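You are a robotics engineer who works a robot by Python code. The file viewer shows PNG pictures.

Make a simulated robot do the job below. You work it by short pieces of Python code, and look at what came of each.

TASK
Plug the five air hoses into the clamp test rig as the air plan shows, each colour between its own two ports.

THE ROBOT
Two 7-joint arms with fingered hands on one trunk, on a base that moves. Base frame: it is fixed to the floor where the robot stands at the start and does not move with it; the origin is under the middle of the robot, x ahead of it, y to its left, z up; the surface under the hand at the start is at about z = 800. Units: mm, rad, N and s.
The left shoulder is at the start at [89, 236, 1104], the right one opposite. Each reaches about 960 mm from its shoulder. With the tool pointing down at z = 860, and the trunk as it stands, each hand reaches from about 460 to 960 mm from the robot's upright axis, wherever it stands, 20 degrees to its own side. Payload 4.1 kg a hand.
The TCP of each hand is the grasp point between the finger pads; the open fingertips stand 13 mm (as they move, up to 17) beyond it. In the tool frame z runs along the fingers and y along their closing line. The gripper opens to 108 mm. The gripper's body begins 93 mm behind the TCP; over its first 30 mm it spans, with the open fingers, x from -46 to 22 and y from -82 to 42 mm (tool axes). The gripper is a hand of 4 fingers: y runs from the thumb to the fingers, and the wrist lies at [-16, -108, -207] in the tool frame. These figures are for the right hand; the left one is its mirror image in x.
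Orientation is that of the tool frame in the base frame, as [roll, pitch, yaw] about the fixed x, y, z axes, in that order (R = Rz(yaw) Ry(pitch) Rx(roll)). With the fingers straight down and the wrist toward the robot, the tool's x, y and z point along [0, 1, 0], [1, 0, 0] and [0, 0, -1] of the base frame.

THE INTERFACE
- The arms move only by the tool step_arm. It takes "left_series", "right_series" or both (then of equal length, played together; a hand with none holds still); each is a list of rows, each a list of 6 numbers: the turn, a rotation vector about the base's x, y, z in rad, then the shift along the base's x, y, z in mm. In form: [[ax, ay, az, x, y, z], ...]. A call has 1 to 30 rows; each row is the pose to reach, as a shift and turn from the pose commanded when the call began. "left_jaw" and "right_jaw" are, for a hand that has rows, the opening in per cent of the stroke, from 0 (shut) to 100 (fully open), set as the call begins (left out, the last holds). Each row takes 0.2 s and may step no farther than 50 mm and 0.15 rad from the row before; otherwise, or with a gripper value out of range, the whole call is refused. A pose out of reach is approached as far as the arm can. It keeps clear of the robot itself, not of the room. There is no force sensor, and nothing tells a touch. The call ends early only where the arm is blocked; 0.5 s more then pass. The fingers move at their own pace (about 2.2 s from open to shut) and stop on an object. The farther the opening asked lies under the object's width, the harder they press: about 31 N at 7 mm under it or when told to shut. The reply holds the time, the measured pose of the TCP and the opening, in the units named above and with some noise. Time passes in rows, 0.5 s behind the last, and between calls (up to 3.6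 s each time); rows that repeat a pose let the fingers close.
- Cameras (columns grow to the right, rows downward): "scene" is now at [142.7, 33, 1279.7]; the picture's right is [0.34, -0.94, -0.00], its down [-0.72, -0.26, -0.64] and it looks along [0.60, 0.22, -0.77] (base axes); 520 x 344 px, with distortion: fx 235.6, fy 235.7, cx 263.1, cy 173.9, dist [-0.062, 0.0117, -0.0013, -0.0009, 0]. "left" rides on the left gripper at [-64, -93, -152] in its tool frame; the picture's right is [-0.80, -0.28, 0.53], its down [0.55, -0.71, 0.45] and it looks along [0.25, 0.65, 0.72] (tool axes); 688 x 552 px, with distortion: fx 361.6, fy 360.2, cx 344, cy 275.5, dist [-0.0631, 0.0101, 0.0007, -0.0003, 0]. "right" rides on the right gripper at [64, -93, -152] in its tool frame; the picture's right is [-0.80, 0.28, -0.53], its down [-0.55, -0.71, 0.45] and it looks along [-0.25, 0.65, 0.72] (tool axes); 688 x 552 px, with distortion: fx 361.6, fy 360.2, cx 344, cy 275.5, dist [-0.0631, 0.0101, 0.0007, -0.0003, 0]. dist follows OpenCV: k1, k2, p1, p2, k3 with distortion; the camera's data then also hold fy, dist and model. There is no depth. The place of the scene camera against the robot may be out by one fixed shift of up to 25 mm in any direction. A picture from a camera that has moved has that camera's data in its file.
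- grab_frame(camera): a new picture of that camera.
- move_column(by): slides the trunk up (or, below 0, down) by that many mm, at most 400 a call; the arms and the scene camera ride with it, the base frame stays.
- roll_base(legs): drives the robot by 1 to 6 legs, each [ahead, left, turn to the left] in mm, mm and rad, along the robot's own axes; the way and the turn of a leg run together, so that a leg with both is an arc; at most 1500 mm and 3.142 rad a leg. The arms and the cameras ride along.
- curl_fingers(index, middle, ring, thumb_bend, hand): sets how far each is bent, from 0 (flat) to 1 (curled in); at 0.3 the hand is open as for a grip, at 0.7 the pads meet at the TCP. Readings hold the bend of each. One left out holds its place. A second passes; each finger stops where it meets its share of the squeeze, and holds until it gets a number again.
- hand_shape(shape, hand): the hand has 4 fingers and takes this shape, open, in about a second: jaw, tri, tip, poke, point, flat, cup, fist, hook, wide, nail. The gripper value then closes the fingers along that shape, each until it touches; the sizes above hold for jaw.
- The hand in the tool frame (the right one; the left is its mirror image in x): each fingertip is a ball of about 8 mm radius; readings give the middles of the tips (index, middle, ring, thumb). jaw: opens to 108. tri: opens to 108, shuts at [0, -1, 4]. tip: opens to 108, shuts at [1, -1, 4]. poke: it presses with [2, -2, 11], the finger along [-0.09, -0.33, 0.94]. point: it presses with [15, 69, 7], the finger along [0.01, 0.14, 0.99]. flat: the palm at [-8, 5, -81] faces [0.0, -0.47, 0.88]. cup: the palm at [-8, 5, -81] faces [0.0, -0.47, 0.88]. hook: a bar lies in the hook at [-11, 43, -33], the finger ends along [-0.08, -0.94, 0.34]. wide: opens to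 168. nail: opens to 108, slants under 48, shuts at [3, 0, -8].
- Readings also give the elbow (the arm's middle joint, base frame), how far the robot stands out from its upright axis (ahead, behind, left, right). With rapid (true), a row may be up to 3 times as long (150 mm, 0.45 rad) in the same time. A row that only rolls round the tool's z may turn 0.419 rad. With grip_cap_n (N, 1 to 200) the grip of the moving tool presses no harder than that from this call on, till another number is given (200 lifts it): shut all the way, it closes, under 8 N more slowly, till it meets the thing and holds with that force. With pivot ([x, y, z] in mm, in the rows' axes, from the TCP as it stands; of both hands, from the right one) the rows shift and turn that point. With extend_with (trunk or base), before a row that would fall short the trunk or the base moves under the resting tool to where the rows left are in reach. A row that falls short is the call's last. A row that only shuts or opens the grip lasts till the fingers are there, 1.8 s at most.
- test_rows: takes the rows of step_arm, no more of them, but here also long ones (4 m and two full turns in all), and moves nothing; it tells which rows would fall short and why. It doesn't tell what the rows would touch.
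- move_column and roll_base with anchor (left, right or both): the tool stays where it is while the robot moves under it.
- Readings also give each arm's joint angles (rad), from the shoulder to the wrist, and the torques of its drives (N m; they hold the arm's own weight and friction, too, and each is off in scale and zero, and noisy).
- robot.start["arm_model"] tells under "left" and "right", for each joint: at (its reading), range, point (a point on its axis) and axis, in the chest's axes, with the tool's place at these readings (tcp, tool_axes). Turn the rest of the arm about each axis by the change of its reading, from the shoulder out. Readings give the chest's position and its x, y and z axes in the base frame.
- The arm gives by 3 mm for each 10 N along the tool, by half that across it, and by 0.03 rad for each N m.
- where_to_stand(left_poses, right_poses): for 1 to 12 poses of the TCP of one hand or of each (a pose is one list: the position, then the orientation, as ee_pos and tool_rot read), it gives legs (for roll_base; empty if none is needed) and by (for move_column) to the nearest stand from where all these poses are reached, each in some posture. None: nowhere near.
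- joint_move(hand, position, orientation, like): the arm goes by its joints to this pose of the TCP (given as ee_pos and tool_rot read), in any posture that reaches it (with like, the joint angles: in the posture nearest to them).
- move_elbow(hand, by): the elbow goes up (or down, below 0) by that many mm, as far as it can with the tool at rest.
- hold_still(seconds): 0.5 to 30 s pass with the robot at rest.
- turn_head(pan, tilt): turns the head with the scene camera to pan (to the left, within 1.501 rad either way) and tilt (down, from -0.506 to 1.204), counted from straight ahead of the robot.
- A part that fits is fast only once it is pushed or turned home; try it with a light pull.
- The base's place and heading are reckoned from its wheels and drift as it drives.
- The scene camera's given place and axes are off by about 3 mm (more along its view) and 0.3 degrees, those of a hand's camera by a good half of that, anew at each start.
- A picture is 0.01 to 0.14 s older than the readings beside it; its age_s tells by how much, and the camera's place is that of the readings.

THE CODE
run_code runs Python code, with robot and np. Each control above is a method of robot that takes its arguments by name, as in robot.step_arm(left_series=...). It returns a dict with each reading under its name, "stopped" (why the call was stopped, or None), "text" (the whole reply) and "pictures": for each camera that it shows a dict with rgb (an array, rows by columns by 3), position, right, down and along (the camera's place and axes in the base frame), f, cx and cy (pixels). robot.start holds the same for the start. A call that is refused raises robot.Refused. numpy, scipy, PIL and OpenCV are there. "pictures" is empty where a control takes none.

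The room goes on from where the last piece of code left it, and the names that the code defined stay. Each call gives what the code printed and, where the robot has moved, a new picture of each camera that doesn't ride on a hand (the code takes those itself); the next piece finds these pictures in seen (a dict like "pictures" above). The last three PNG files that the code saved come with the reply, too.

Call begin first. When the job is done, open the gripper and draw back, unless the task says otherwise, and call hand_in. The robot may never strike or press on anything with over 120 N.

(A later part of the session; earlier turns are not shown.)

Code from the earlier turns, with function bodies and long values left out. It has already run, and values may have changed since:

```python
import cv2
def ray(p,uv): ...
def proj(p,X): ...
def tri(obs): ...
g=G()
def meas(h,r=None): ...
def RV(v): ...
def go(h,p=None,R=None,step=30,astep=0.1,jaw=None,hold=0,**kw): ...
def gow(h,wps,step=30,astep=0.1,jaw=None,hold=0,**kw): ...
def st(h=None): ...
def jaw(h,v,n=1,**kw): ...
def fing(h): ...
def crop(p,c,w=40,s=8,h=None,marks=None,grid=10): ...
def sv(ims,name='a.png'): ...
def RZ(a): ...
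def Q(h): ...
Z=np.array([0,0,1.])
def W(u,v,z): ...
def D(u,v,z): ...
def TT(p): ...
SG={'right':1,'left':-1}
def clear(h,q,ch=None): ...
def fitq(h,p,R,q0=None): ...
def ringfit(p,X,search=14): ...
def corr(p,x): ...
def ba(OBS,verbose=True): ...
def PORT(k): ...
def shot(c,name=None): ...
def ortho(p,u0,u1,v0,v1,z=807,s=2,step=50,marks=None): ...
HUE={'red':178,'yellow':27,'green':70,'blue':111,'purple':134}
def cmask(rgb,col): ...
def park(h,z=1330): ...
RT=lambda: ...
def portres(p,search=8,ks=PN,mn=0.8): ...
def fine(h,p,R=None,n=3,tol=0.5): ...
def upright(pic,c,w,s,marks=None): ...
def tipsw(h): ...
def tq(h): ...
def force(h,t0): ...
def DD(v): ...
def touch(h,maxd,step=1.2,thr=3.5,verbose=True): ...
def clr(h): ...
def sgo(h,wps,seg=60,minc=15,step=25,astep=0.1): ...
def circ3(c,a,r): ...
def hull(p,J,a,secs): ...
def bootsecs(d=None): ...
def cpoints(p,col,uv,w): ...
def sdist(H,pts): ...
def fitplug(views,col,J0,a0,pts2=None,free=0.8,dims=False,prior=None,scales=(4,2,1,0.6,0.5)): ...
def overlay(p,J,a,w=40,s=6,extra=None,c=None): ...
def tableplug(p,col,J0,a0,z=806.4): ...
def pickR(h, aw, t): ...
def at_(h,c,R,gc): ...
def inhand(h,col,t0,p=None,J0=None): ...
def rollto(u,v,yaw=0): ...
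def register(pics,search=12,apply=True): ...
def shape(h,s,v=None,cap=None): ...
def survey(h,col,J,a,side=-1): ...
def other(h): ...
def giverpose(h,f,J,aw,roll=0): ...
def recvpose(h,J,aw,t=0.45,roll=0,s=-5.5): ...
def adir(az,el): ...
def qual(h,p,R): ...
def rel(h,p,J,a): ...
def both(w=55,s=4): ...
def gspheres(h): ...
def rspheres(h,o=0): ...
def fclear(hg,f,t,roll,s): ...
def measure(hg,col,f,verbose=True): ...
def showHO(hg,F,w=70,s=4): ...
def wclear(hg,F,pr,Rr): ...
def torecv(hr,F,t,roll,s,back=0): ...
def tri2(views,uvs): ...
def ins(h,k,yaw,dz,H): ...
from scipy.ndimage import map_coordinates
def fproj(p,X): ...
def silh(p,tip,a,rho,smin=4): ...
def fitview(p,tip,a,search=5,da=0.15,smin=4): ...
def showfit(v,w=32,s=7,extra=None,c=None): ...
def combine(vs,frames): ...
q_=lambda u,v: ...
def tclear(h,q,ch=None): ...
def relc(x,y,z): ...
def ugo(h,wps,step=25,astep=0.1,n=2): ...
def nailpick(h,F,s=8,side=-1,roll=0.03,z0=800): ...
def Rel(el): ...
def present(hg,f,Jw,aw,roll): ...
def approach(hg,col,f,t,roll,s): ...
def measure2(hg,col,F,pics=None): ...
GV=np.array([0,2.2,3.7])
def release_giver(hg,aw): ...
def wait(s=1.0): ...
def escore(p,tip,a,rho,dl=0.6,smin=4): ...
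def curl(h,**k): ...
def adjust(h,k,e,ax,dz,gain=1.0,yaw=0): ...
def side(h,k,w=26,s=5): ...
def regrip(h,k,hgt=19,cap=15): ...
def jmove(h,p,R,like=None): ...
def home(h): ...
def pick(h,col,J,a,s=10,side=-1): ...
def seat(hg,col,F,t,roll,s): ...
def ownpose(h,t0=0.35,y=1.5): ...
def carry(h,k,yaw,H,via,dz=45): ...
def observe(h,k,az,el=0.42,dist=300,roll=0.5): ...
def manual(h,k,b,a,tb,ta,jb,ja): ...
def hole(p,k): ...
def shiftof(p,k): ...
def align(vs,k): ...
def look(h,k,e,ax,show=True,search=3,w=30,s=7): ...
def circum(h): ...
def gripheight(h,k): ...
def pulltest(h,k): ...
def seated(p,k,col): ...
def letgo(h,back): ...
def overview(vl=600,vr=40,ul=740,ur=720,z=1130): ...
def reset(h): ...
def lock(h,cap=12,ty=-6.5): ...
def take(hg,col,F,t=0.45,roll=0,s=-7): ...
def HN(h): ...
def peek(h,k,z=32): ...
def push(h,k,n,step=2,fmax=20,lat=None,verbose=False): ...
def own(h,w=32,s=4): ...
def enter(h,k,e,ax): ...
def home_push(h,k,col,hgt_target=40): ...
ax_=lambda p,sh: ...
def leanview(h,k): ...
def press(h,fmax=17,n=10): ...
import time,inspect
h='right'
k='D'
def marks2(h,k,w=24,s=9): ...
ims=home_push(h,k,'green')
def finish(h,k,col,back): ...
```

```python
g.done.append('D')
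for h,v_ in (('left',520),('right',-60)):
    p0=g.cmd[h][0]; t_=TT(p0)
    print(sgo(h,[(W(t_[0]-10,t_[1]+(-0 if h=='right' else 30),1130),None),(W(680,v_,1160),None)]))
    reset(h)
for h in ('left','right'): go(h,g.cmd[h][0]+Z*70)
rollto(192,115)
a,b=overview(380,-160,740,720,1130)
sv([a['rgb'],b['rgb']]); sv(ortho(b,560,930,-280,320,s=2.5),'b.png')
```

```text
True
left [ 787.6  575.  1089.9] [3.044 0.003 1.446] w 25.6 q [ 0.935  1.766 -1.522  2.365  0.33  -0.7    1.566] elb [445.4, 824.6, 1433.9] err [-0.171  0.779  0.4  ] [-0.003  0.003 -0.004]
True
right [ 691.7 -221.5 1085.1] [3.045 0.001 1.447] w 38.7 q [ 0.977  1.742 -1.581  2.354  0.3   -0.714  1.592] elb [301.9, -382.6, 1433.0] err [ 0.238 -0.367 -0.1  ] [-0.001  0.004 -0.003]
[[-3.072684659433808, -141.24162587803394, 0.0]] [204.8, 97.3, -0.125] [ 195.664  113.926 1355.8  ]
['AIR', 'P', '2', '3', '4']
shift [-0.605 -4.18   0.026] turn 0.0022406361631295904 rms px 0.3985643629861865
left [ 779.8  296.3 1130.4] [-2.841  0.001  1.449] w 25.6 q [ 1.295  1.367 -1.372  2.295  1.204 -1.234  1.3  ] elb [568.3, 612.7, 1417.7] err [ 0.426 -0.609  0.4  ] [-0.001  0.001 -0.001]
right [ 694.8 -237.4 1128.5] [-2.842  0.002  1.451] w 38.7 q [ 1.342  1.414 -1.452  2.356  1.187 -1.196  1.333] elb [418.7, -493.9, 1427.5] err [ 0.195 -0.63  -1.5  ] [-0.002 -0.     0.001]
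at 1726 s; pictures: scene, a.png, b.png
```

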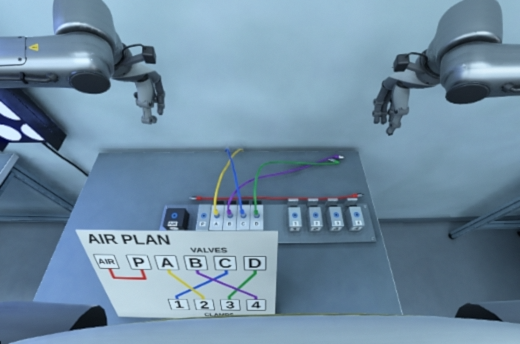

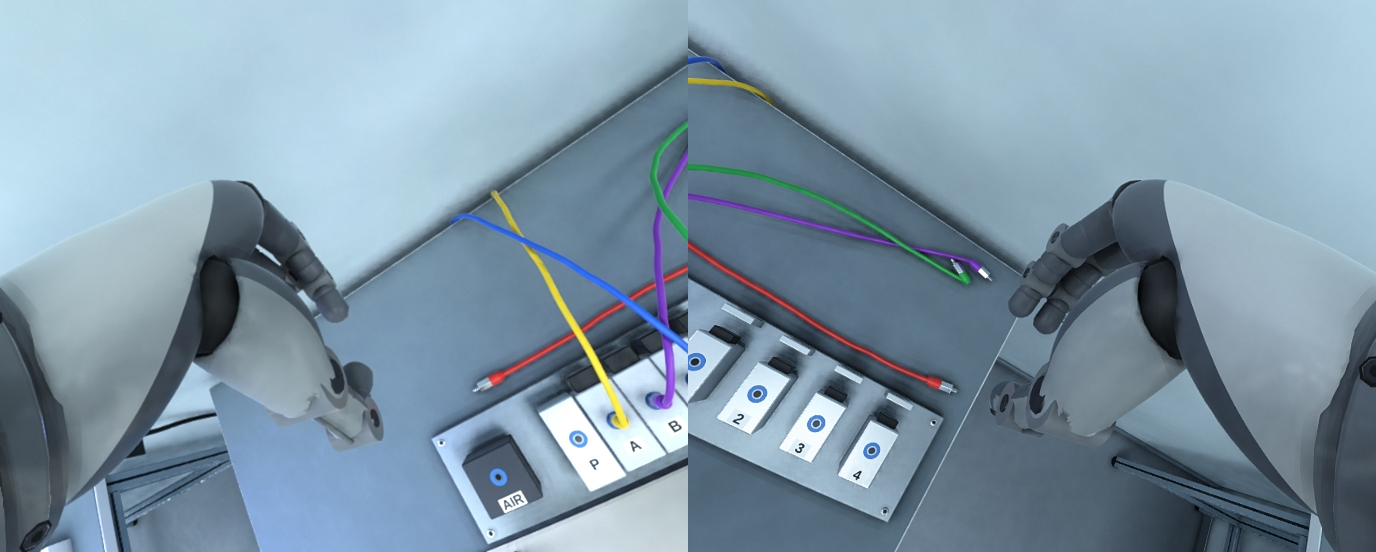

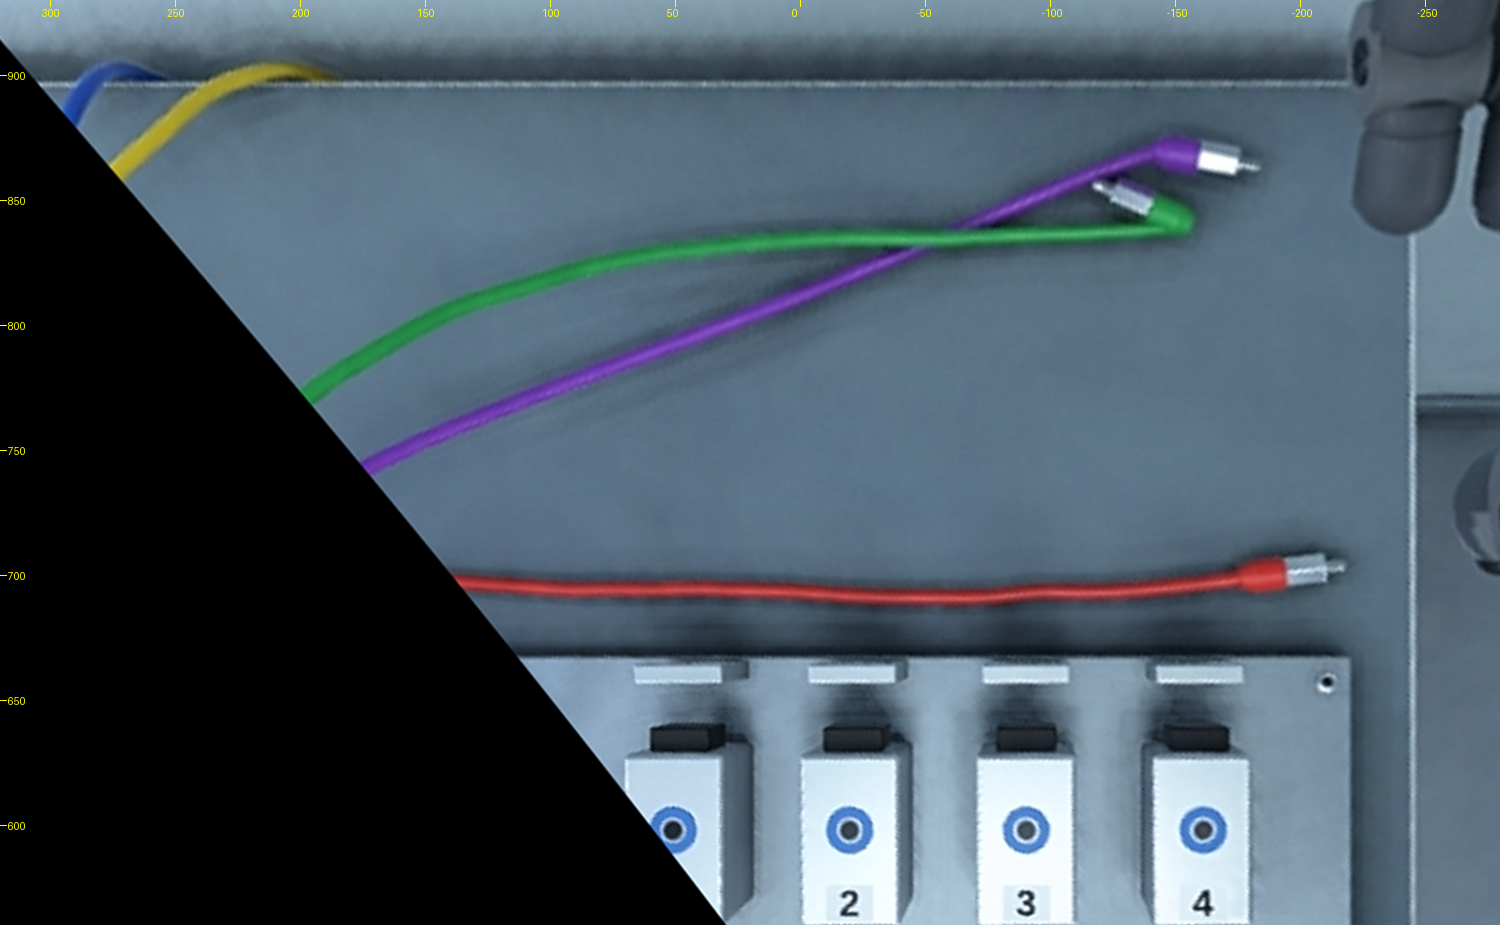

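```python
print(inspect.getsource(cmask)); print(HUE)
from scipy import ndimage as ndi
def ridge(p,col):
    m=cmask(p,col)>0; dt=ndi.distance_transform_edt(m); return m,dt
def hose3d(pa,pb,col,zr=(800,1080),n=12):
    """centre line of a hose from two pictures"""
    ma,da=ridge(pa,col); mb,db=ridge(pb,col); das=ndi.gaussian_filter(da,1.0); dbs=ndi.gaussian_filter(db,1.0)
    ys,xs=np.nonzero((das>=ndi.maximum_filter(das,3)*0.9)&(da>=1.5)); out=[]; used=[]
    for x,y in zip(xs,ys):
        if any(abs(x-a)+abs(y-b)<n for a,b in used): continue
        used.append((x,y)); o,d=ray(pa,(x,y)); ts=np.arange(120,700,1.0); X=o+ts[:,None]*d; X=X[(X[:,2]>zr[0]-25)&(X[:,2]<zr[1])]
        if len(X)<3: continue
        uv=proj(pb,X); val=map_coordinates(dbs,[uv[:,1],uv[:,0]],order=1)
        if val.max()<1: continue
        lab,nl=ndi.label(val>0.5*val.max())
        if nl==1: out.append(np.r_[TT((X*(val**2)[:,None])[lab==1].sum(0)/(val**2)[lab==1].sum()),(lab==1).sum()])
    return np.array(out)
h='right'
sgo(h,[(W(720,-90,1030),RV(g.V*0.15)@RT())]); wait(1); b1=shot(h)
sgo(h,[(W(820,-90,1030),RV(g.V*0.15)@RT())]); wait(1); b2=shot(h); print(clr(h))
for col in ('green','purple'):
    P_=hose3d(b1,b2,col,n=20); print(col); print(np.round(P_[np.argsort(P_[:,1])]))
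sv([b1['rgb'],b2['rgb']])
```

```text
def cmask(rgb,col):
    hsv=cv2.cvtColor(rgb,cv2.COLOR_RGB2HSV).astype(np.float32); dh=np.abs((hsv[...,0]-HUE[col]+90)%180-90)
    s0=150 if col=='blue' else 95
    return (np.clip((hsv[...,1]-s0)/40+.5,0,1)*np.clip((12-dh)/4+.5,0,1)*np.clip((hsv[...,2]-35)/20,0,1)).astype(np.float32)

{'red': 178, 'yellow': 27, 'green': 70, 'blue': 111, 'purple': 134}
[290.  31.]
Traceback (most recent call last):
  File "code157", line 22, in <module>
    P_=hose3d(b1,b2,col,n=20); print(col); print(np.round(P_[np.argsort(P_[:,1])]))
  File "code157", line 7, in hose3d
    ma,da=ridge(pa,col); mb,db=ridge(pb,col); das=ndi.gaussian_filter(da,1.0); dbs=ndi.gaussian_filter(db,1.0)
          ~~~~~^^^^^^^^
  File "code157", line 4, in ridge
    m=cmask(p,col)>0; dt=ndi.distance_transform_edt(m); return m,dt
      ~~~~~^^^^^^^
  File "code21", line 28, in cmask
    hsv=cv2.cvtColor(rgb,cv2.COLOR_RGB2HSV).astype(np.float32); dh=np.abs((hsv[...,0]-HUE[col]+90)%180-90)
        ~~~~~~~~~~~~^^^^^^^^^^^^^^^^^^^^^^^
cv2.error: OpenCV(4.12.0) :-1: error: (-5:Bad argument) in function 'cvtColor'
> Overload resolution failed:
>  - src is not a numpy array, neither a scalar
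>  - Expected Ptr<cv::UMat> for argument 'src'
at 1733 s; pictures: scene
```

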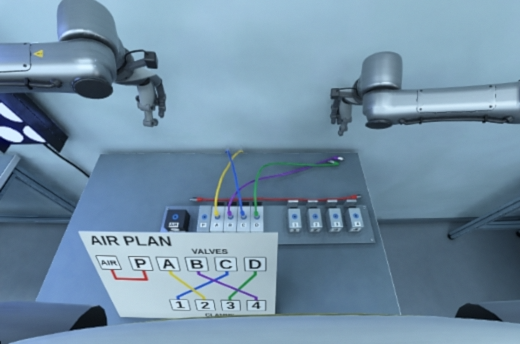

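```python
def ridge(p,col):
    m=cmask(p['rgb'],col)>0.5; dt=ndi.distance_transform_edt(m); return m,dt
for col in ('green','purple'):
    P_=hose3d(b1,b2,col,n=20); print(col); print(np.round(P_[np.argsort(P_[:,1])]))
sv([b1['rgb'],b2['rgb']])
```

```text
green
[[ 841. -142.  804.   28.]
 [ 839. -123.  801.   24.]
 [ 838. -105.  805.   21.]
 [ 838.  -88.  801.   22.]
 [ 836.  -70.  802.   21.]
 [ 835.  -53.  810.   19.]
 [ 836.  -37.  805.   21.]
 [ 834.  -21.  809.   21.]
 [ 832.   -5.  813.   20.]
 [ 829.    9.  821.   19.]
 [ 825.   23.  829.   19.]
 [ 822.   36.  833.   19.]
 [ 819.   49.  838.   18.]
 [ 813.   61.  847.   17.]
 [ 807.   71.  858.   18.]
 [ 801.   80.  867.   17.]
 [ 795.   89.  875.   17.]
 [ 791.   99.  879.    7.]]
purple
[[ 866. -131.  805.   26.]
 [ 859. -111.  804.   26.]
 [ 852.  -91.  800.   24.]
 [ 844.  -72.  801.   19.]
 [ 828.  -37.  801.   20.]
 [ 821.  -20.  803.   22.]
 [ 813.   -4.  807.   22.]
 [ 805.   12.  812.   21.]
 [ 798.   26.  816.   21.]
 [ 792.   41.  818.   20.]
 [ 786.   53.  825.   19.]
 [ 780.   66.  828.   19.]
 [ 774.   78.  831.   19.]
 [ 768.   88.  839.   17.]]
at 1733 s; pictures: a.png
```

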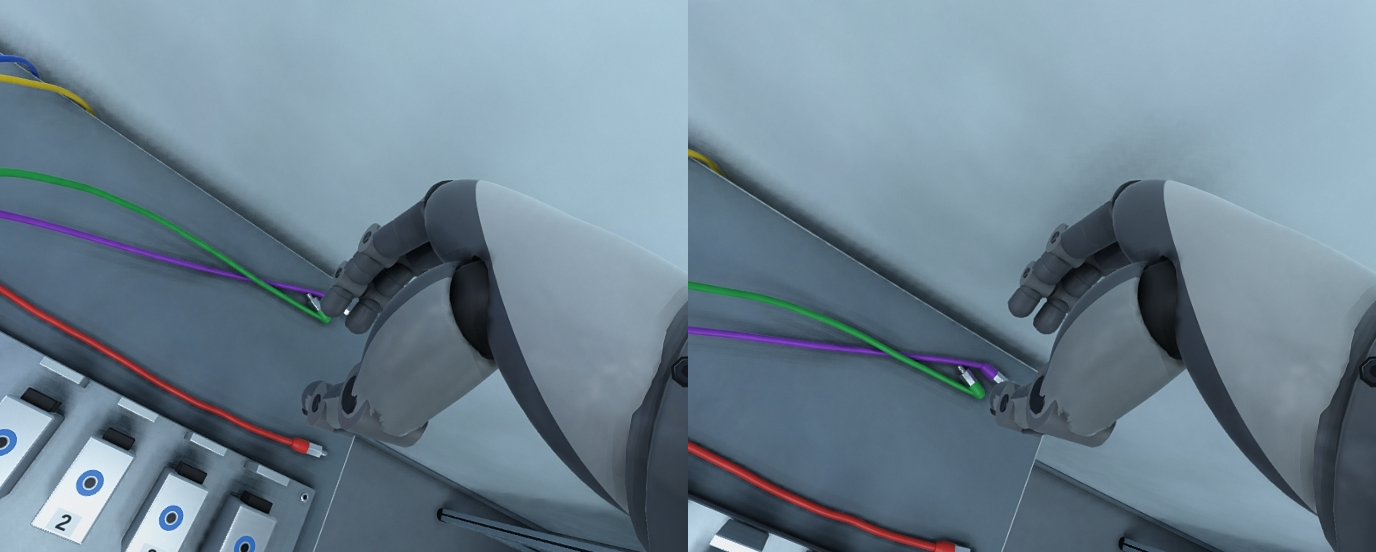

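```python
h='right'; shape(h,'tip',42,8); fing(h)
Rg_=RZ(0.35)@RT(); c=W(797,88,874)
print(qual(h,c-Z*24,Rg_))
sgo(h,[(c+Z*70,Rg_)]); wait(1); p1=shot(h)
sgo(h,[(c-Z*5,Rg_)],step=8); wait(1); p2=shot(h); print(clr(h))
P_=hose3d(p1,p2,'green',n=25); print(np.round(P_[np.argsort(P_[:,1])]))
sv([p1['rgb'],p2['rgb']])
```

```text
right tip 47.1 [0.53, 0.93, 0.95, 0.52] [[0.0, 29.8, 3.9], [-10.7, -4.8, -51.5], [-27.3, -8.8, -58.5], [-3.4, -31.1, 3.1]]
m 0.52 clr [172.  54.] q [ 0.95  0.57 -1.64  1.64  0.25 -0.91  1.49]
[167.  57.]
[[ 843. -131.  797.   49.]
 [ 845. -116.  793.   44.]
 [ 840.  -93.  800.   39.]
 [ 841.  -78.  798.   40.]
 [ 837.  -56.  805.   32.]
 [ 835.  -38.  810.   34.]
 [ 836.  -22.  809.   32.]
 [ 808.   73.  858.   22.]
 [ 801.   87.  867.   21.]
 [ 792.  100.  878.   20.]
 [ 781.  111.  890.   19.]
 [ 769.  121.  901.   17.]
 [ 760.  129.  909.   17.]
 [ 751.  137.  913.   19.]
 [ 738.  142.  919.   18.]
 [ 729.  145.  925.   18.]
 [ 720.  148.  927.   19.]
 [ 713.  149.  930.   18.]
 [ 706.  150.  933.   17.]
 [ 700.  152.  933.   18.]]
at 1746 s; pictures: scene, a.png
```

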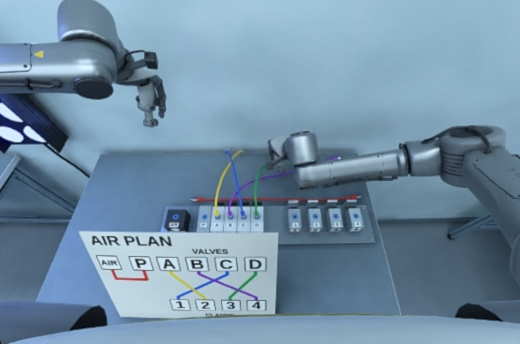

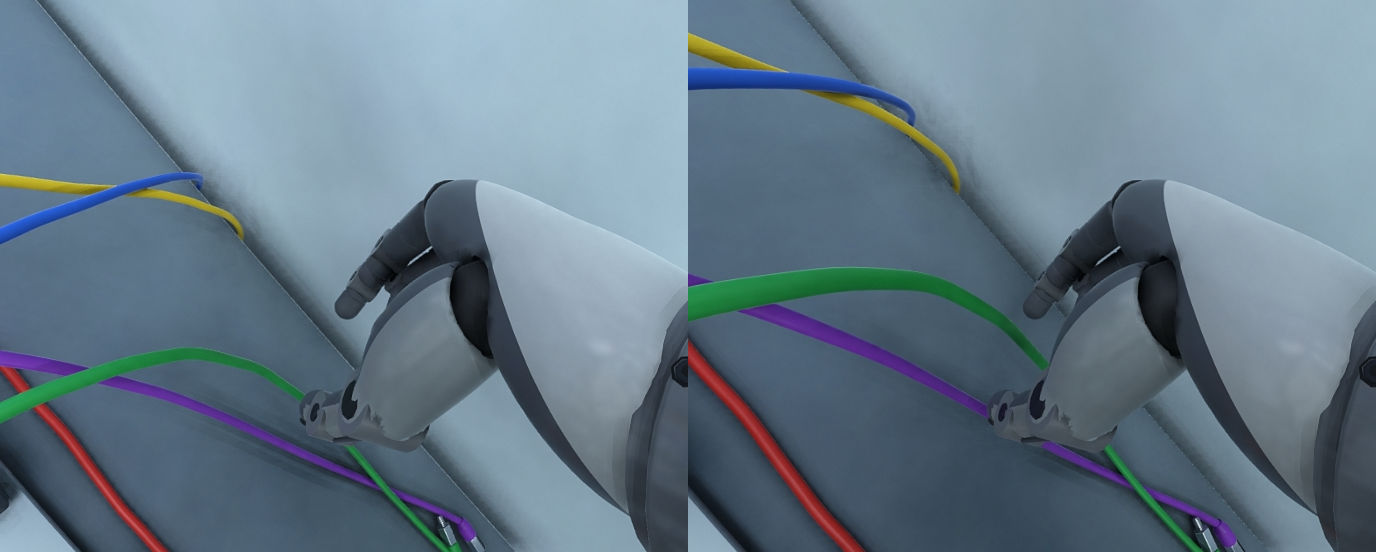

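```python
jaw(h,30,3)
go(h,W(792,102,858),step=6); wait(0.5); i0=shot(h)['rgb'][200:480,200:520]
jaw(h,0,8,grip_cap_n=8); wait(0.5); fing(h); i1=shot(h)['rgb'][200:480,200:520]
sgo(h,[(W(770,60,860),RZ(0.2)@RT()),(W(748,-20,835),RT())],step=8); wait(1); b=shot(h)
sv([i0,i1,b['rgb']]); sv(ortho(shot('scene'),560,930,-280,320,s=1.6),'b.png')
```

```text
right tip 0.0 [0.7, 1.0, 1.0, 0.7] [[1.7, 3.0, 3.9], [-8.7, -3.0, -63.1], [-27.0, -3.9, -71.5], [1.1, -8.3, 4.1]]
at 1759 s; pictures: scene, a.png, b.png
```

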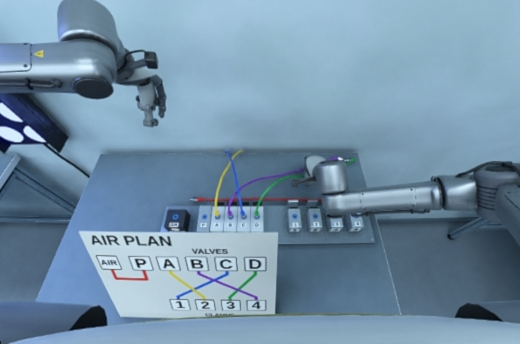

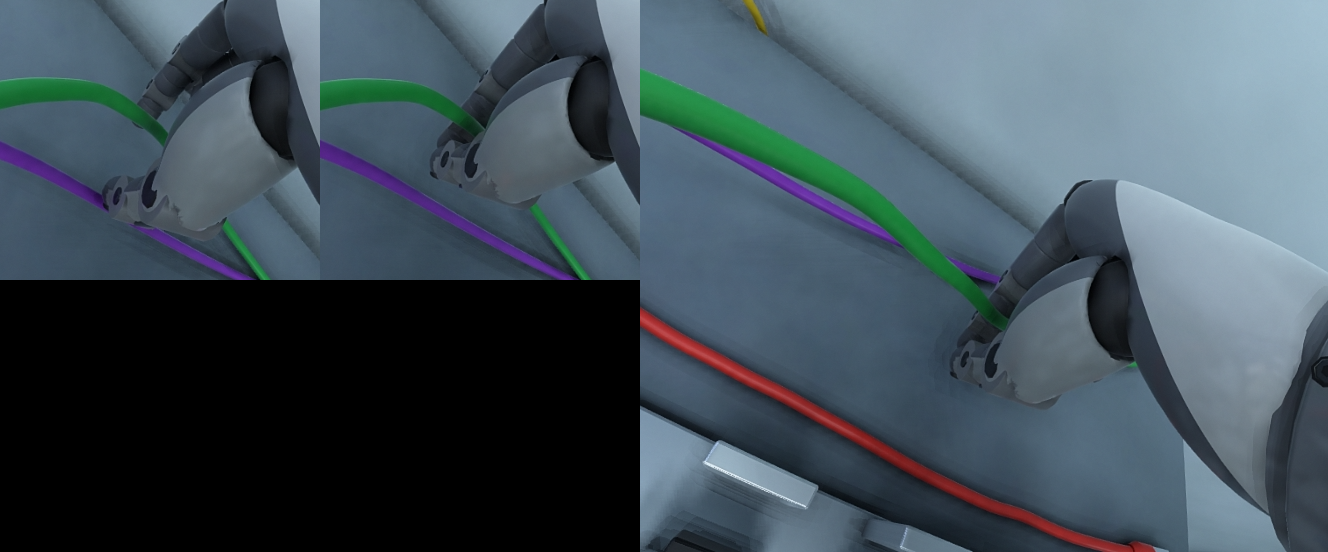

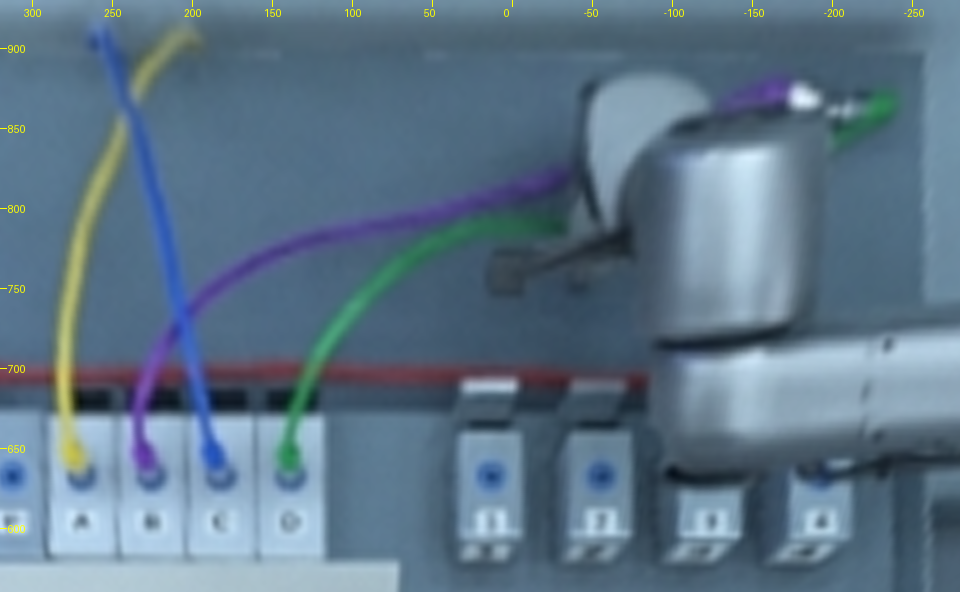

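```python
h='right'
sgo(h,[(W(715,-130,900),RV(g.U*0.25)@RT())],step=8); wait(0.5)
o='left'; shape(o,'tip',42,8)
Rl_=RZ(-0.0)@RT(); print(qual(o,W(700,70,1000),Rl_),qual(o,W(700,70,900),Rl_))
sgo(o,[(W(730,200,1080),None),(W(705,70,1010),Rl_)]); wait(1.2)
a=shot('left'); b=shot('right'); print(clr(o)); st()
sv([a['rgb'],b['rgb']])
P_=hose3d(b,a,'green',n=25); print(np.round(P_[np.argsort(P_[:,1])]))
```

```text
m 0.16 clr [123. 154.] q [ 1.19  0.46 -1.63  2.11  0.48 -1.65  1.99] m 0.19 clr [ 63. 154.] q [ 1.01  0.39 -1.7   1.9   0.29 -1.52  1.96]
[132. 151.]
left [ 705.7  -12.9 1010. ] [ 3.14  -0.005  1.449] w 46.8 q [ 1.218  0.459 -1.648  2.112  0.496 -1.634  2.011] elb [686.8, 340.9, 1264.2] err [-0.763 -2.385  0.   ] [ 0.005 -0.002 -0.004]
right [ 691.8 -213.6  899.8] [ 3.136 -0.248  1.451] w 0.0 q [ 0.614  1.175 -1.463  2.028  0.    -0.721  1.845] elb [373.3, -488.6, 1250.3] err [-0.996 -3.302 -0.2  ] [-0.003 -0.005 -0.003]
[[ 715. -131.  913.    4.]
 [ 707. -120.  920.   14.]
 [ 703. -110.  922.   13.]
 [ 699. -101.  922.   13.]
 [ 695.  -92.  923.   13.]
 [ 692.  -84.  924.   14.]
 [ 690.  -76.  925.   13.]
 [ 687.  -68.  925.   14.]
 [ 685.  -61.  927.   14.]
 [ 682.  -54.  928.   13.]
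 [ 680.  -46.  927.   13.]
 [ 677.  -40.  929.   13.]
 [ 675.  -32.  928.   15.]
 [ 673.  -26.  929.   15.]
 [ 671.  -20.  931.   15.]
 [ 669.  -14.  932.   17.]
 [ 668.   -7.  931.   14.]]
at 1779 s; pictures: scene, a.png
```

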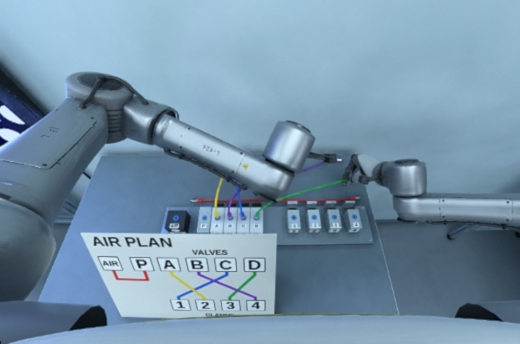

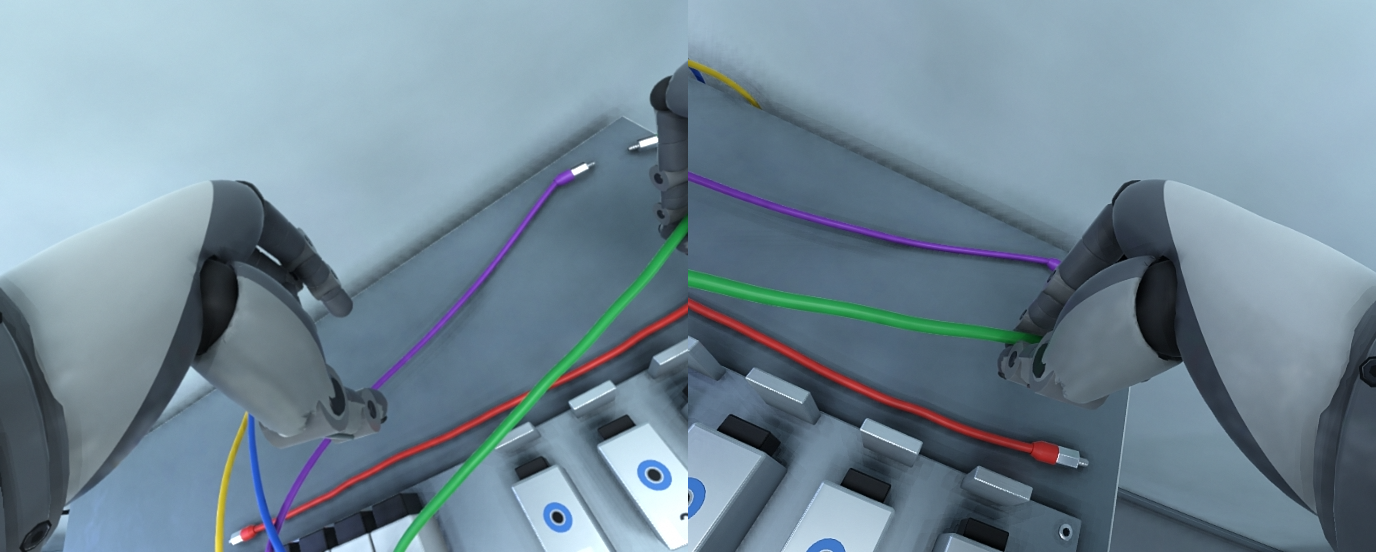

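```python
o='left'; Rl_=RZ(0.15)@RV(g.U*0.15)@RT(); print(DD(Rl_[:,2]))
if Rl_[:,2]@g.V>0: Rl_=RZ(0.15)@RV(g.U*-0.15)@RT()
print(qual(o,W(666,0,910),Rl_))
jaw(o,34,3)
sgo(o,[(W(666,8,975),Rl_),(W(666,0,908),Rl_)],step=10); wait(0.7); i0=shot(o)['rgb'][150:480,200:560]
jaw(o,0,8,grip_cap_n=8); wait(0.5); fing(o); i1=shot(o)['rgb'][150:480,200:560]; print(clr(o))
sv([i0,i1,shot('right')['rgb']])
```

```text
[-0.022  0.148 -0.989]
m 0.39 clr [ 46. 191.] q [ 1.03  0.24 -1.74  1.86  0.29 -1.59  2.24]
left tip 0.2 [0.68, 0.95, 0.97, 0.7] [[-1.8, 5.0, 5.1], [10.2, -3.3, -54.1], [26.8, -7.2, -62.9], [-0.9, -6.9, 4.6]]
[ 43. 194.]
at 1792 s; pictures: scene, a.png
```

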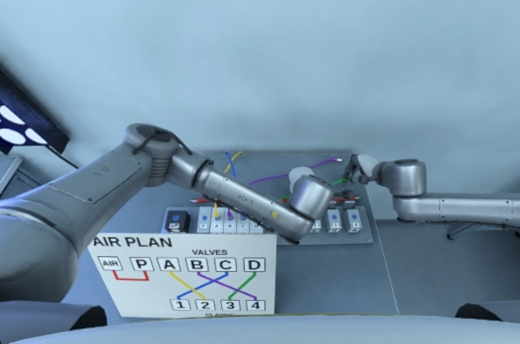

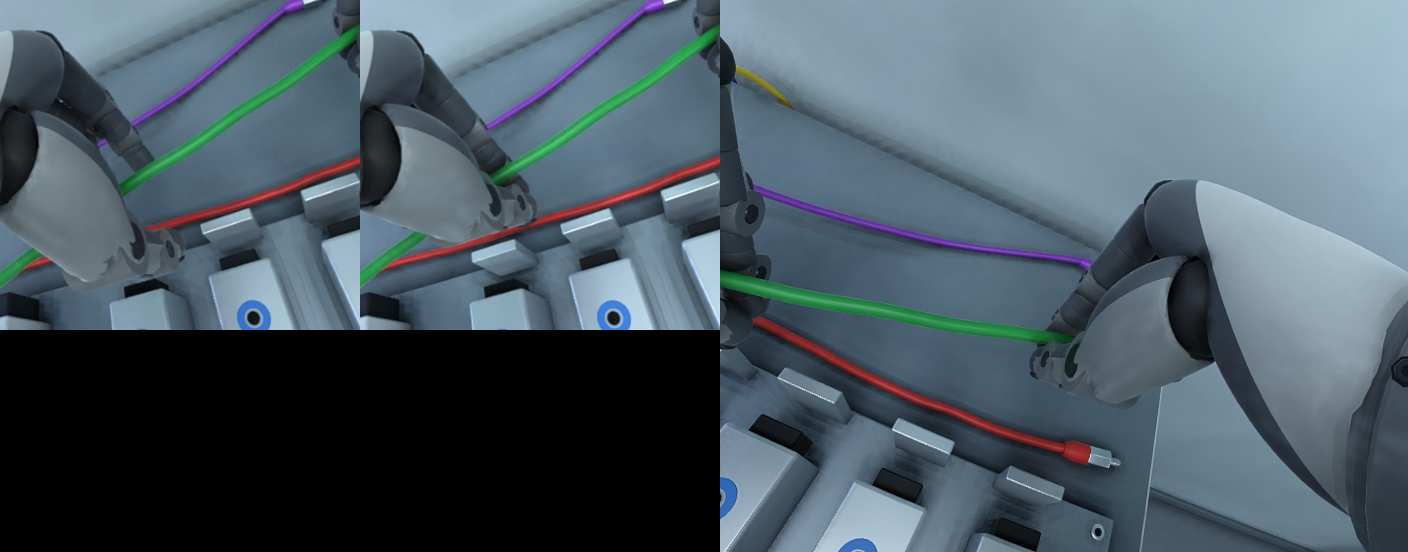

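```python
h='right'; jaw(h,40,5); wait(0.3)
sgo(h,[(W(715,-135,980),None),(W(690,-400,1100),RT())],step=15)
shape(h,'jaw',40)
o='left'; Rl2=RZ(0.05)@RV(g.U*0.3)@RT(); print(DD(Rl2[:,2]))
if Rl2[:,2]@g.V>0: Rl2=RZ(0.05)@RV(g.U*-0.3)@RT()
print(qual(o,W(645,-225,1000),Rl2))
sgo(o,[(W(665,-80,960),None),(W(650,-200,1000),Rl2)],step=8); wait(2); st()
sv([shot('left')['rgb'],shot('right')['rgb']])
```

```text
[-0.015  0.295 -0.955]
m 0.21 clr [118. 210.] q [ 1.21 -0.19 -1.58  1.48  0.42 -1.49  2.19]
left [ 621.3 -268.7  998.8] [3.141 0.292 1.507] w 0.2 q [ 1.347 -0.113 -1.695  1.592  0.534 -1.449  2.353] elb [630.4, 128.6, 1260.3] err [ 1.309  3.44  -1.2  ] [ 0.008 -0.001  0.005]
right [ 636.6 -477.7 1098.5] [ 3.141 -0.003  1.456] w 44.0 q [ 0.922  1.899 -1.555  2.185  0.677 -0.417  1.183] elb [231.2, -514.9, 1485.0] err [ 0.485 -2.238 -1.5  ] [ 0.003 -0.001  0.003]
at 1821 s; pictures: scene, a.png
```

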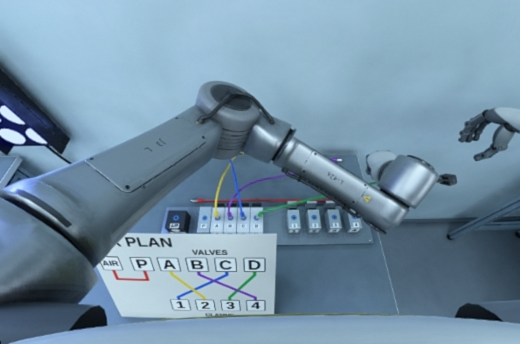

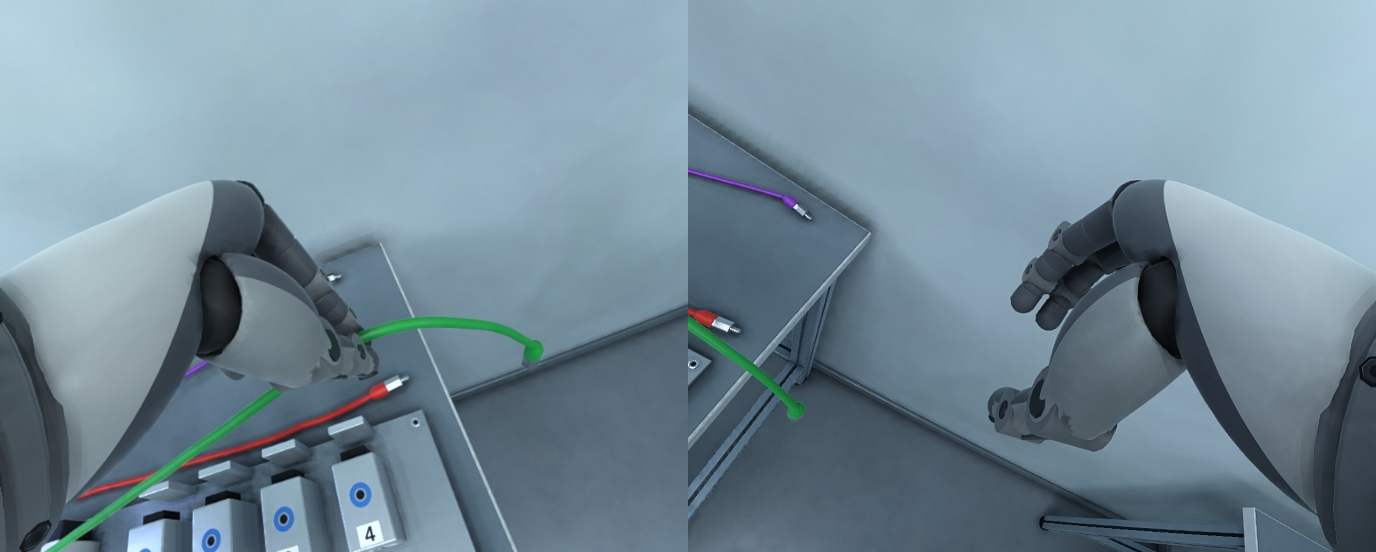

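```python
a=shot('left'); b=shot('right')
X,r_=tri([(a,(533,352)),(b,(108,410))]); print(TT(X),r_)
sv([crop(a,(533,352),30,7),crop(b,(108,410),30,7)])
P_=hose3d(a,b,'green',n=15); print(np.round(P_[np.argsort(P_[:,1])]))
HT=lambda t:dict(tip=GV+32*np.array([np.sin(t),0,np.cos(t)]),a=np.array([np.sin(t),0,np.cos(t)]))
def vpose(J,yaw,t=0.2,s=-7,h='right'):
    R=RZ(yaw*SG[h])@RT()@RV([0,-t*SG[h],0]); return J-Z*s-R@GV,R
for yaw in (2.3,2.6,2.9,3.1):
    p,R=vpose(X-Z*8,yaw); print(yaw,DD(R@HT(0.2)['a']),DD(-R[:,0]))
    R0=g.cmd['right'][1]; q=Q('right')
    for s_ in np.linspace(0.1,1,10):
        pp,RR=vpose(X+D(0,-40,80),yaw*s_,0.2*s_); q,ok,m=fitq('right',pp,RR,q)
    q,ok,m=fitq('right',p,R,q); print(ok,m,q,clear('right',q))
```

```text
[ 653.861 -314.806  887.153] [array([2.5, 1.9]), array([ 0.5, -2.7])]
[[ 651. -315.  896.   21.]
 [ 651. -302.  922.   13.]
 [ 651. -294.  937.   12.]
 [ 651. -286.  950.   12.]
 [ 651. -278.  960.   13.]
 [ 650. -269.  969.   12.]
 [ 650. -261.  979.   13.]
 [ 650. -254.  985.   12.]
 [ 650. -247.  993.    6.]]
2.3 [-0. -0. -1.] [0.731 0.653 0.199]
True 0.8292428867473043 [ 0.752  1.26  -1.494  1.234 -0.788  1.178  0.472] (np.float64(403.117167663729), np.float64(149.07025850586183))
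2.6 [ 0. -0. -1.] [0.505 0.84  0.199]
True 0.6804028882932296 [ 0.828  1.199 -1.538  1.165 -0.909  1.327  0.3  ] (np.float64(396.7028360713783), np.float64(122.05438005859207))
2.9 [ 0.  0. -1.] [0.234 0.952 0.199]
True 0.5764301317114207 [ 0.898  1.146 -1.586  1.132 -1.04   1.431  0.127] (np.float64(391.467817248861), np.float64(102.28937520283807))
3.1 [-0. -0. -1.] [0.041 0.979 0.199]
True 0.5311451537871499 [ 0.941  1.117 -1.619  1.132 -1.131  1.476  0.015] (np.float64(388.81251284963594), np.float64(94.04387119894534))
at 1821 s; pictures: a.png
```

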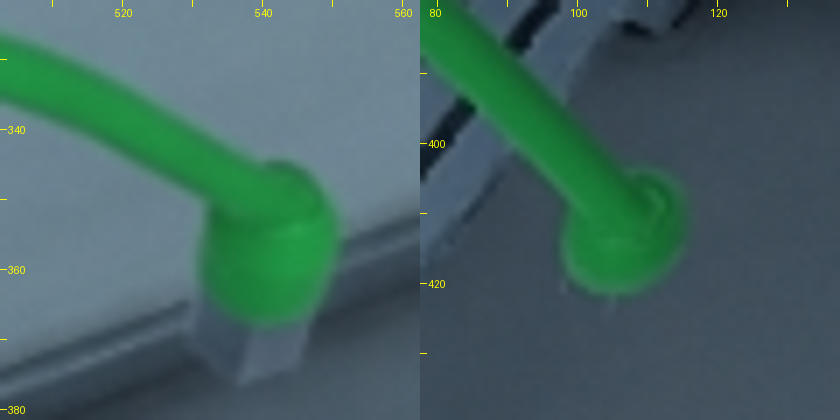

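```python
h='right'; J0=W(652,-317,878); YAW=2.95; T_=0.25
wps=[vpose(J0+D(10,-110,170),YAW*s_,T_*s_) for s_ in (0.25,0.5,0.75,1)]
print(sgo(h,wps,step=20)); st(h)
print(sgo(h,[vpose(J0+D(0,-45,50),YAW,T_)],step=12)); wait(2)
def fit2(col,J,a=-Z,pics=None,sa=0.08):
    pics=pics or [shot('right'),shot('left')]
    F=fitplug(pics,col,J,a,prior=lambda J_,a_:[a_[0]/sa,a_[1]/sa]); F['pics']=pics; return F
pics=[shot('right'),shot('left')]; sv([crop(p,proj(p,J0)[0],50,4) for p in pics]+[pics[0]['rgb']]); st()
```

```text
True
right [ 606.4 -501.9 1057.7] [-3.141  0.251 -1.879] w 44.0 q [ 1.082  1.449 -1.381  1.48   2.143 -1.733 -2.845] elb [386.0, -513.0, 1405.9] err [-0.541 -1.387 -0.885] [ 0.001 -0.001  0.002]
True
left [ 620.9 -272.4 1000.8] [-3.14   0.294  1.508] w 0.2 q [ 1.351 -0.12  -1.7    1.583  0.534 -1.44   2.356] elb [627.6, 131.1, 1266.5] err [ 0.909 -0.26   0.8  ] [0.006 0.001 0.005]
right [ 605.7 -436.3  936.5] [-3.141  0.248 -1.878] w 44.0 q [ 0.929  1.286 -1.401  1.517  2.056 -1.499 -2.768] elb [411.5, -495.2, 1343.8] err [ 1.02  -1.513 -2.085] [-0.002  0.     0.003]
at 1843 s; pictures: scene, a.png
```

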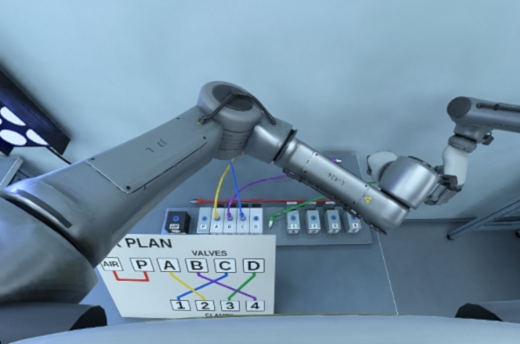

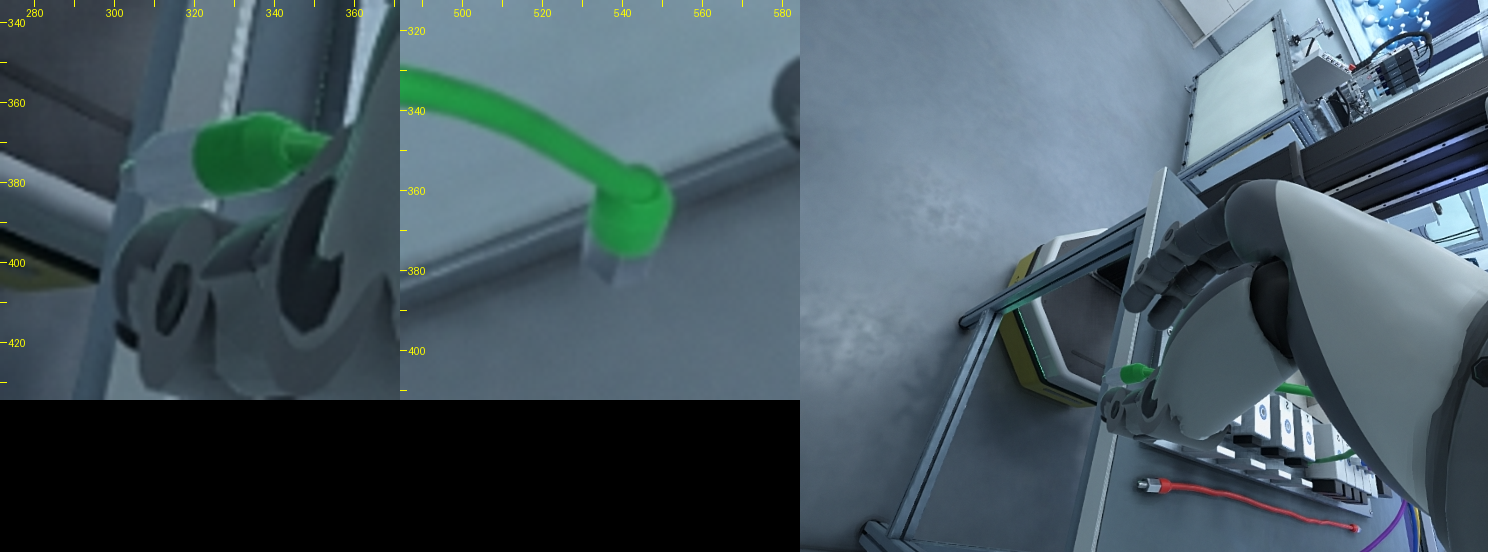

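```python
X,r_=tri([(pics[0],(327,374)),(pics[1],(541,368))]); print(TT(X),r_)
F=fit2('green',X,pics=pics); print(TT(F['J']),DD(F['a']),DD(F['o'][1]),F['n'])
for i in range(3):
    wait(1.5); F=fit2('green',F['J'],F['a']); print(g.last.get('time'),TT(F['J']),DD(F['a']),DD(F['o'][1]),F['n'])
sv([overlay(p,F['J']+o_,F['a'],35,6) for p,o_ in zip(F['pics'],F['o'])])
```

```text
[ 645.206 -317.595  882.032] [array([0.2, 0.5]), array([0.5, 0.3])]
[ 644.976 -317.804  881.541] [ 0.005  0.001 -1.   ] [ 0.545  0.468 -0.207] [82, 57]
None [ 643.839 -318.534  883.156] [-0.018  0.006 -1.   ] [2.947 1.284 0.101] [81, 57]
None [ 644.126 -318.195  882.786] [-0.005  0.004 -1.   ] [2.151 0.639 0.028] [80, 58]
None [ 643.791 -318.304  882.942] [-0.016  0.016 -1.   ] [2.743 0.96  0.136] [81, 56]
at 1853 s; pictures: scene, a.png
```

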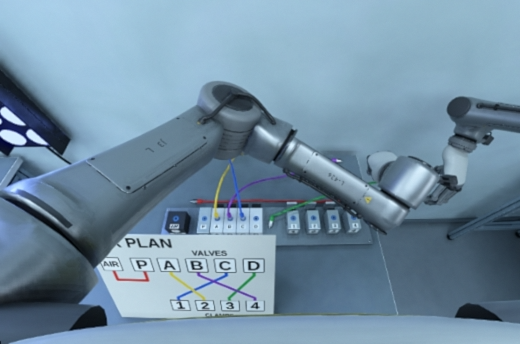

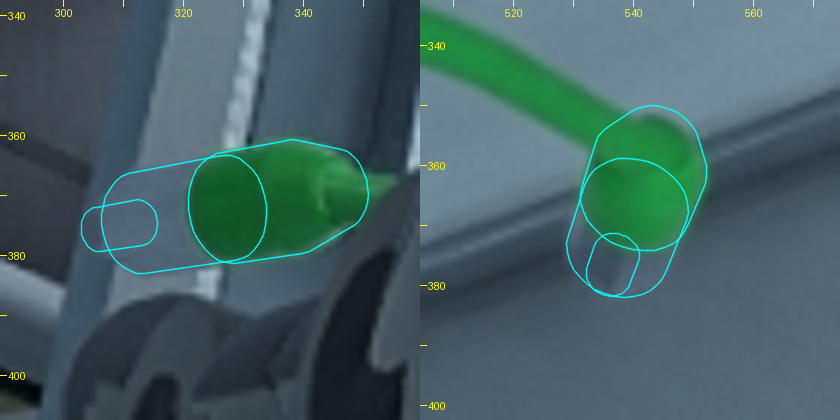

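```python
def toV(F,yaw,t,s,off=np.zeros(3),h='right'):
    """pose command that brings the groove onto the plug, judged in the hand's own camera frame"""
    p,R=vpose(F['J'],yaw,t,s,h); pt,Rt=F['pics'][0]['tool']; pm,Rm=meas(h)
    return p+(pm-pt)+off,R
p,R=toV(F,YAW,T_,-7)
gow(h,[(p+D(0,-18,14),R),(p,R)],step=6); jaw(h,30,3); wait(1.2)
F=fit2('green',F['J'],F['a']); print(TT(F['J']),DD(F['a']),DD(F['o'][1]),F['n'],rel(h,F['pics'][0],F['J']+Z*7,F['a']),GV)
sv([overlay(p,F['J']+o_,F['a'],45,5) for p,o_ in zip(F['pics'],F['o'])])
```

```text
[ 644.7   -319.045  880.586] [ 0.038 -0.057 -0.998] [ 1.033  1.466 -0.143] [111, 31] (array([-2.798,  1.856,  4.979]), array([ 0.292, -0.048,  0.955])) [0.  2.2 3.7]
at 1864 s; pictures: scene, a.png
```

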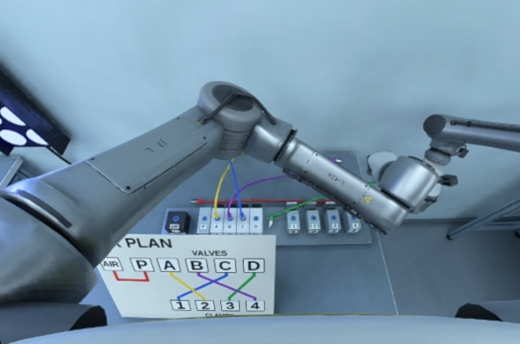

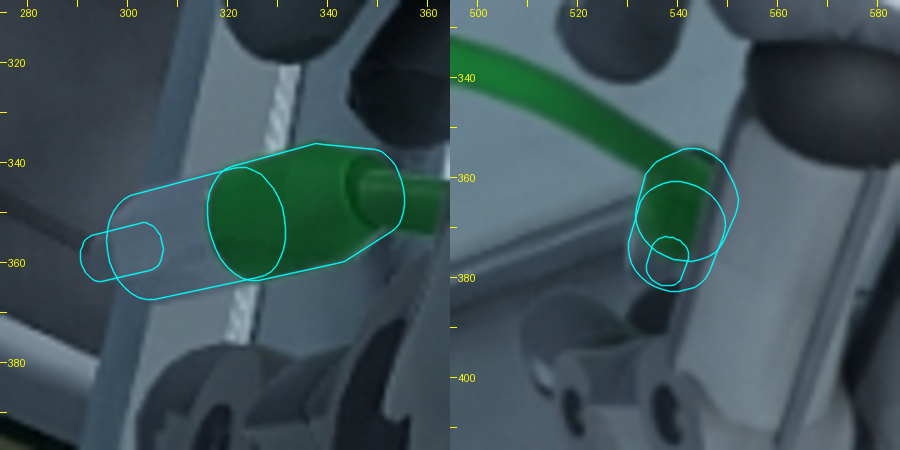

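```python
e=rel(h,F['pics'][0],F['J']+Z*7,F['a'])[0]-GV
go(h,g.cmd[h][0]+g.cmd[h][1]@e*0.9); wait(1)
F=fit2('green',F['J'],F['a']); print(rel(h,F['pics'][0],F['J']+Z*7,F['a']),F['n'])
i0=own(h,40,5)
jaw(h,0,8,grip_cap_n=6); wait(1.2); fing(h); sv([i0,own(h,40,5),crop(shot('left'),(540,365),40,5)])
```

```text
(array([0.231, 3.398, 0.648]), array([0.19 , 0.071, 0.979])) [103, 28]
right jaw 3.0 [0.67, 0.7, 0.71, 0.69] [[8.3, 11.2, 5.1], [-10.2, 8.3, 3.7], [-27.2, 3.2, 0.1], [0.8, -9.9, 2.6]]
at 1876 s; pictures: scene, a.png
```

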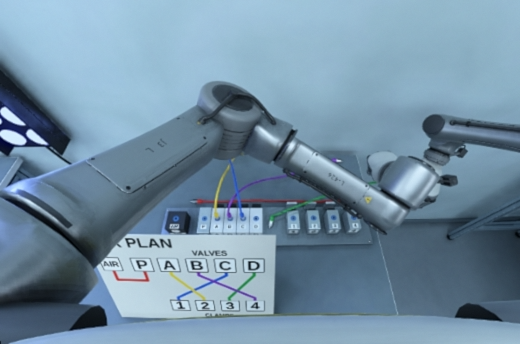

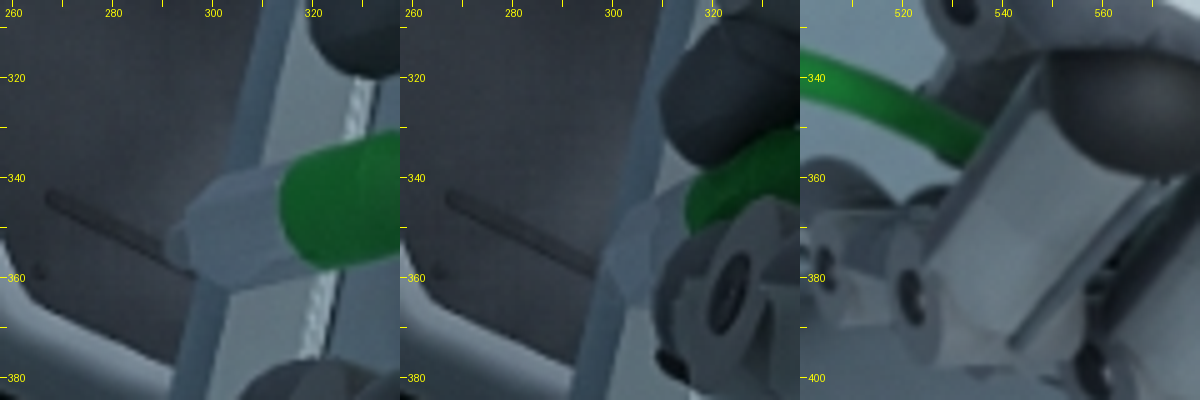

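```python
lock(h); wait(0.5); i0=own(h,40,5)
o='left'; jaw(o,40,5); wait(0.5)
print(sgo(o,[(g.cmd[o][0]+D(0,10,70),None),(W(660,-20,1110),None)],step=12)); wait(1); fing(h)
sv([i0,own(h,40,5),shot('left')['rgb']])
```

```text
right jaw 2.4 [0.68, 0.7, 0.71, 0.69] [[8.9, 10.6, 4.3], [-10.2, 8.3, 3.7], [-27.2, 3.2, 0.1], [0.7, -8.6, 3.7]]
right fingers 4.0 [0.63, 0.67, 0.71, 0.72] [[10.3, 15.0, 6.8], [-9.8, 11.4, 5.4], [-27.2, 3.2, 0.1], [2.6, -2.8, 1.6]]
True
right fingers 3.9 [0.63, 0.67, 0.71, 0.72] [[10.3, 15.0, 6.8], [-9.8, 11.4, 5.4], [-27.2, 3.2, 0.1], [2.6, -2.8, 1.6]]
at 1890 s; pictures: scene, a.png
```

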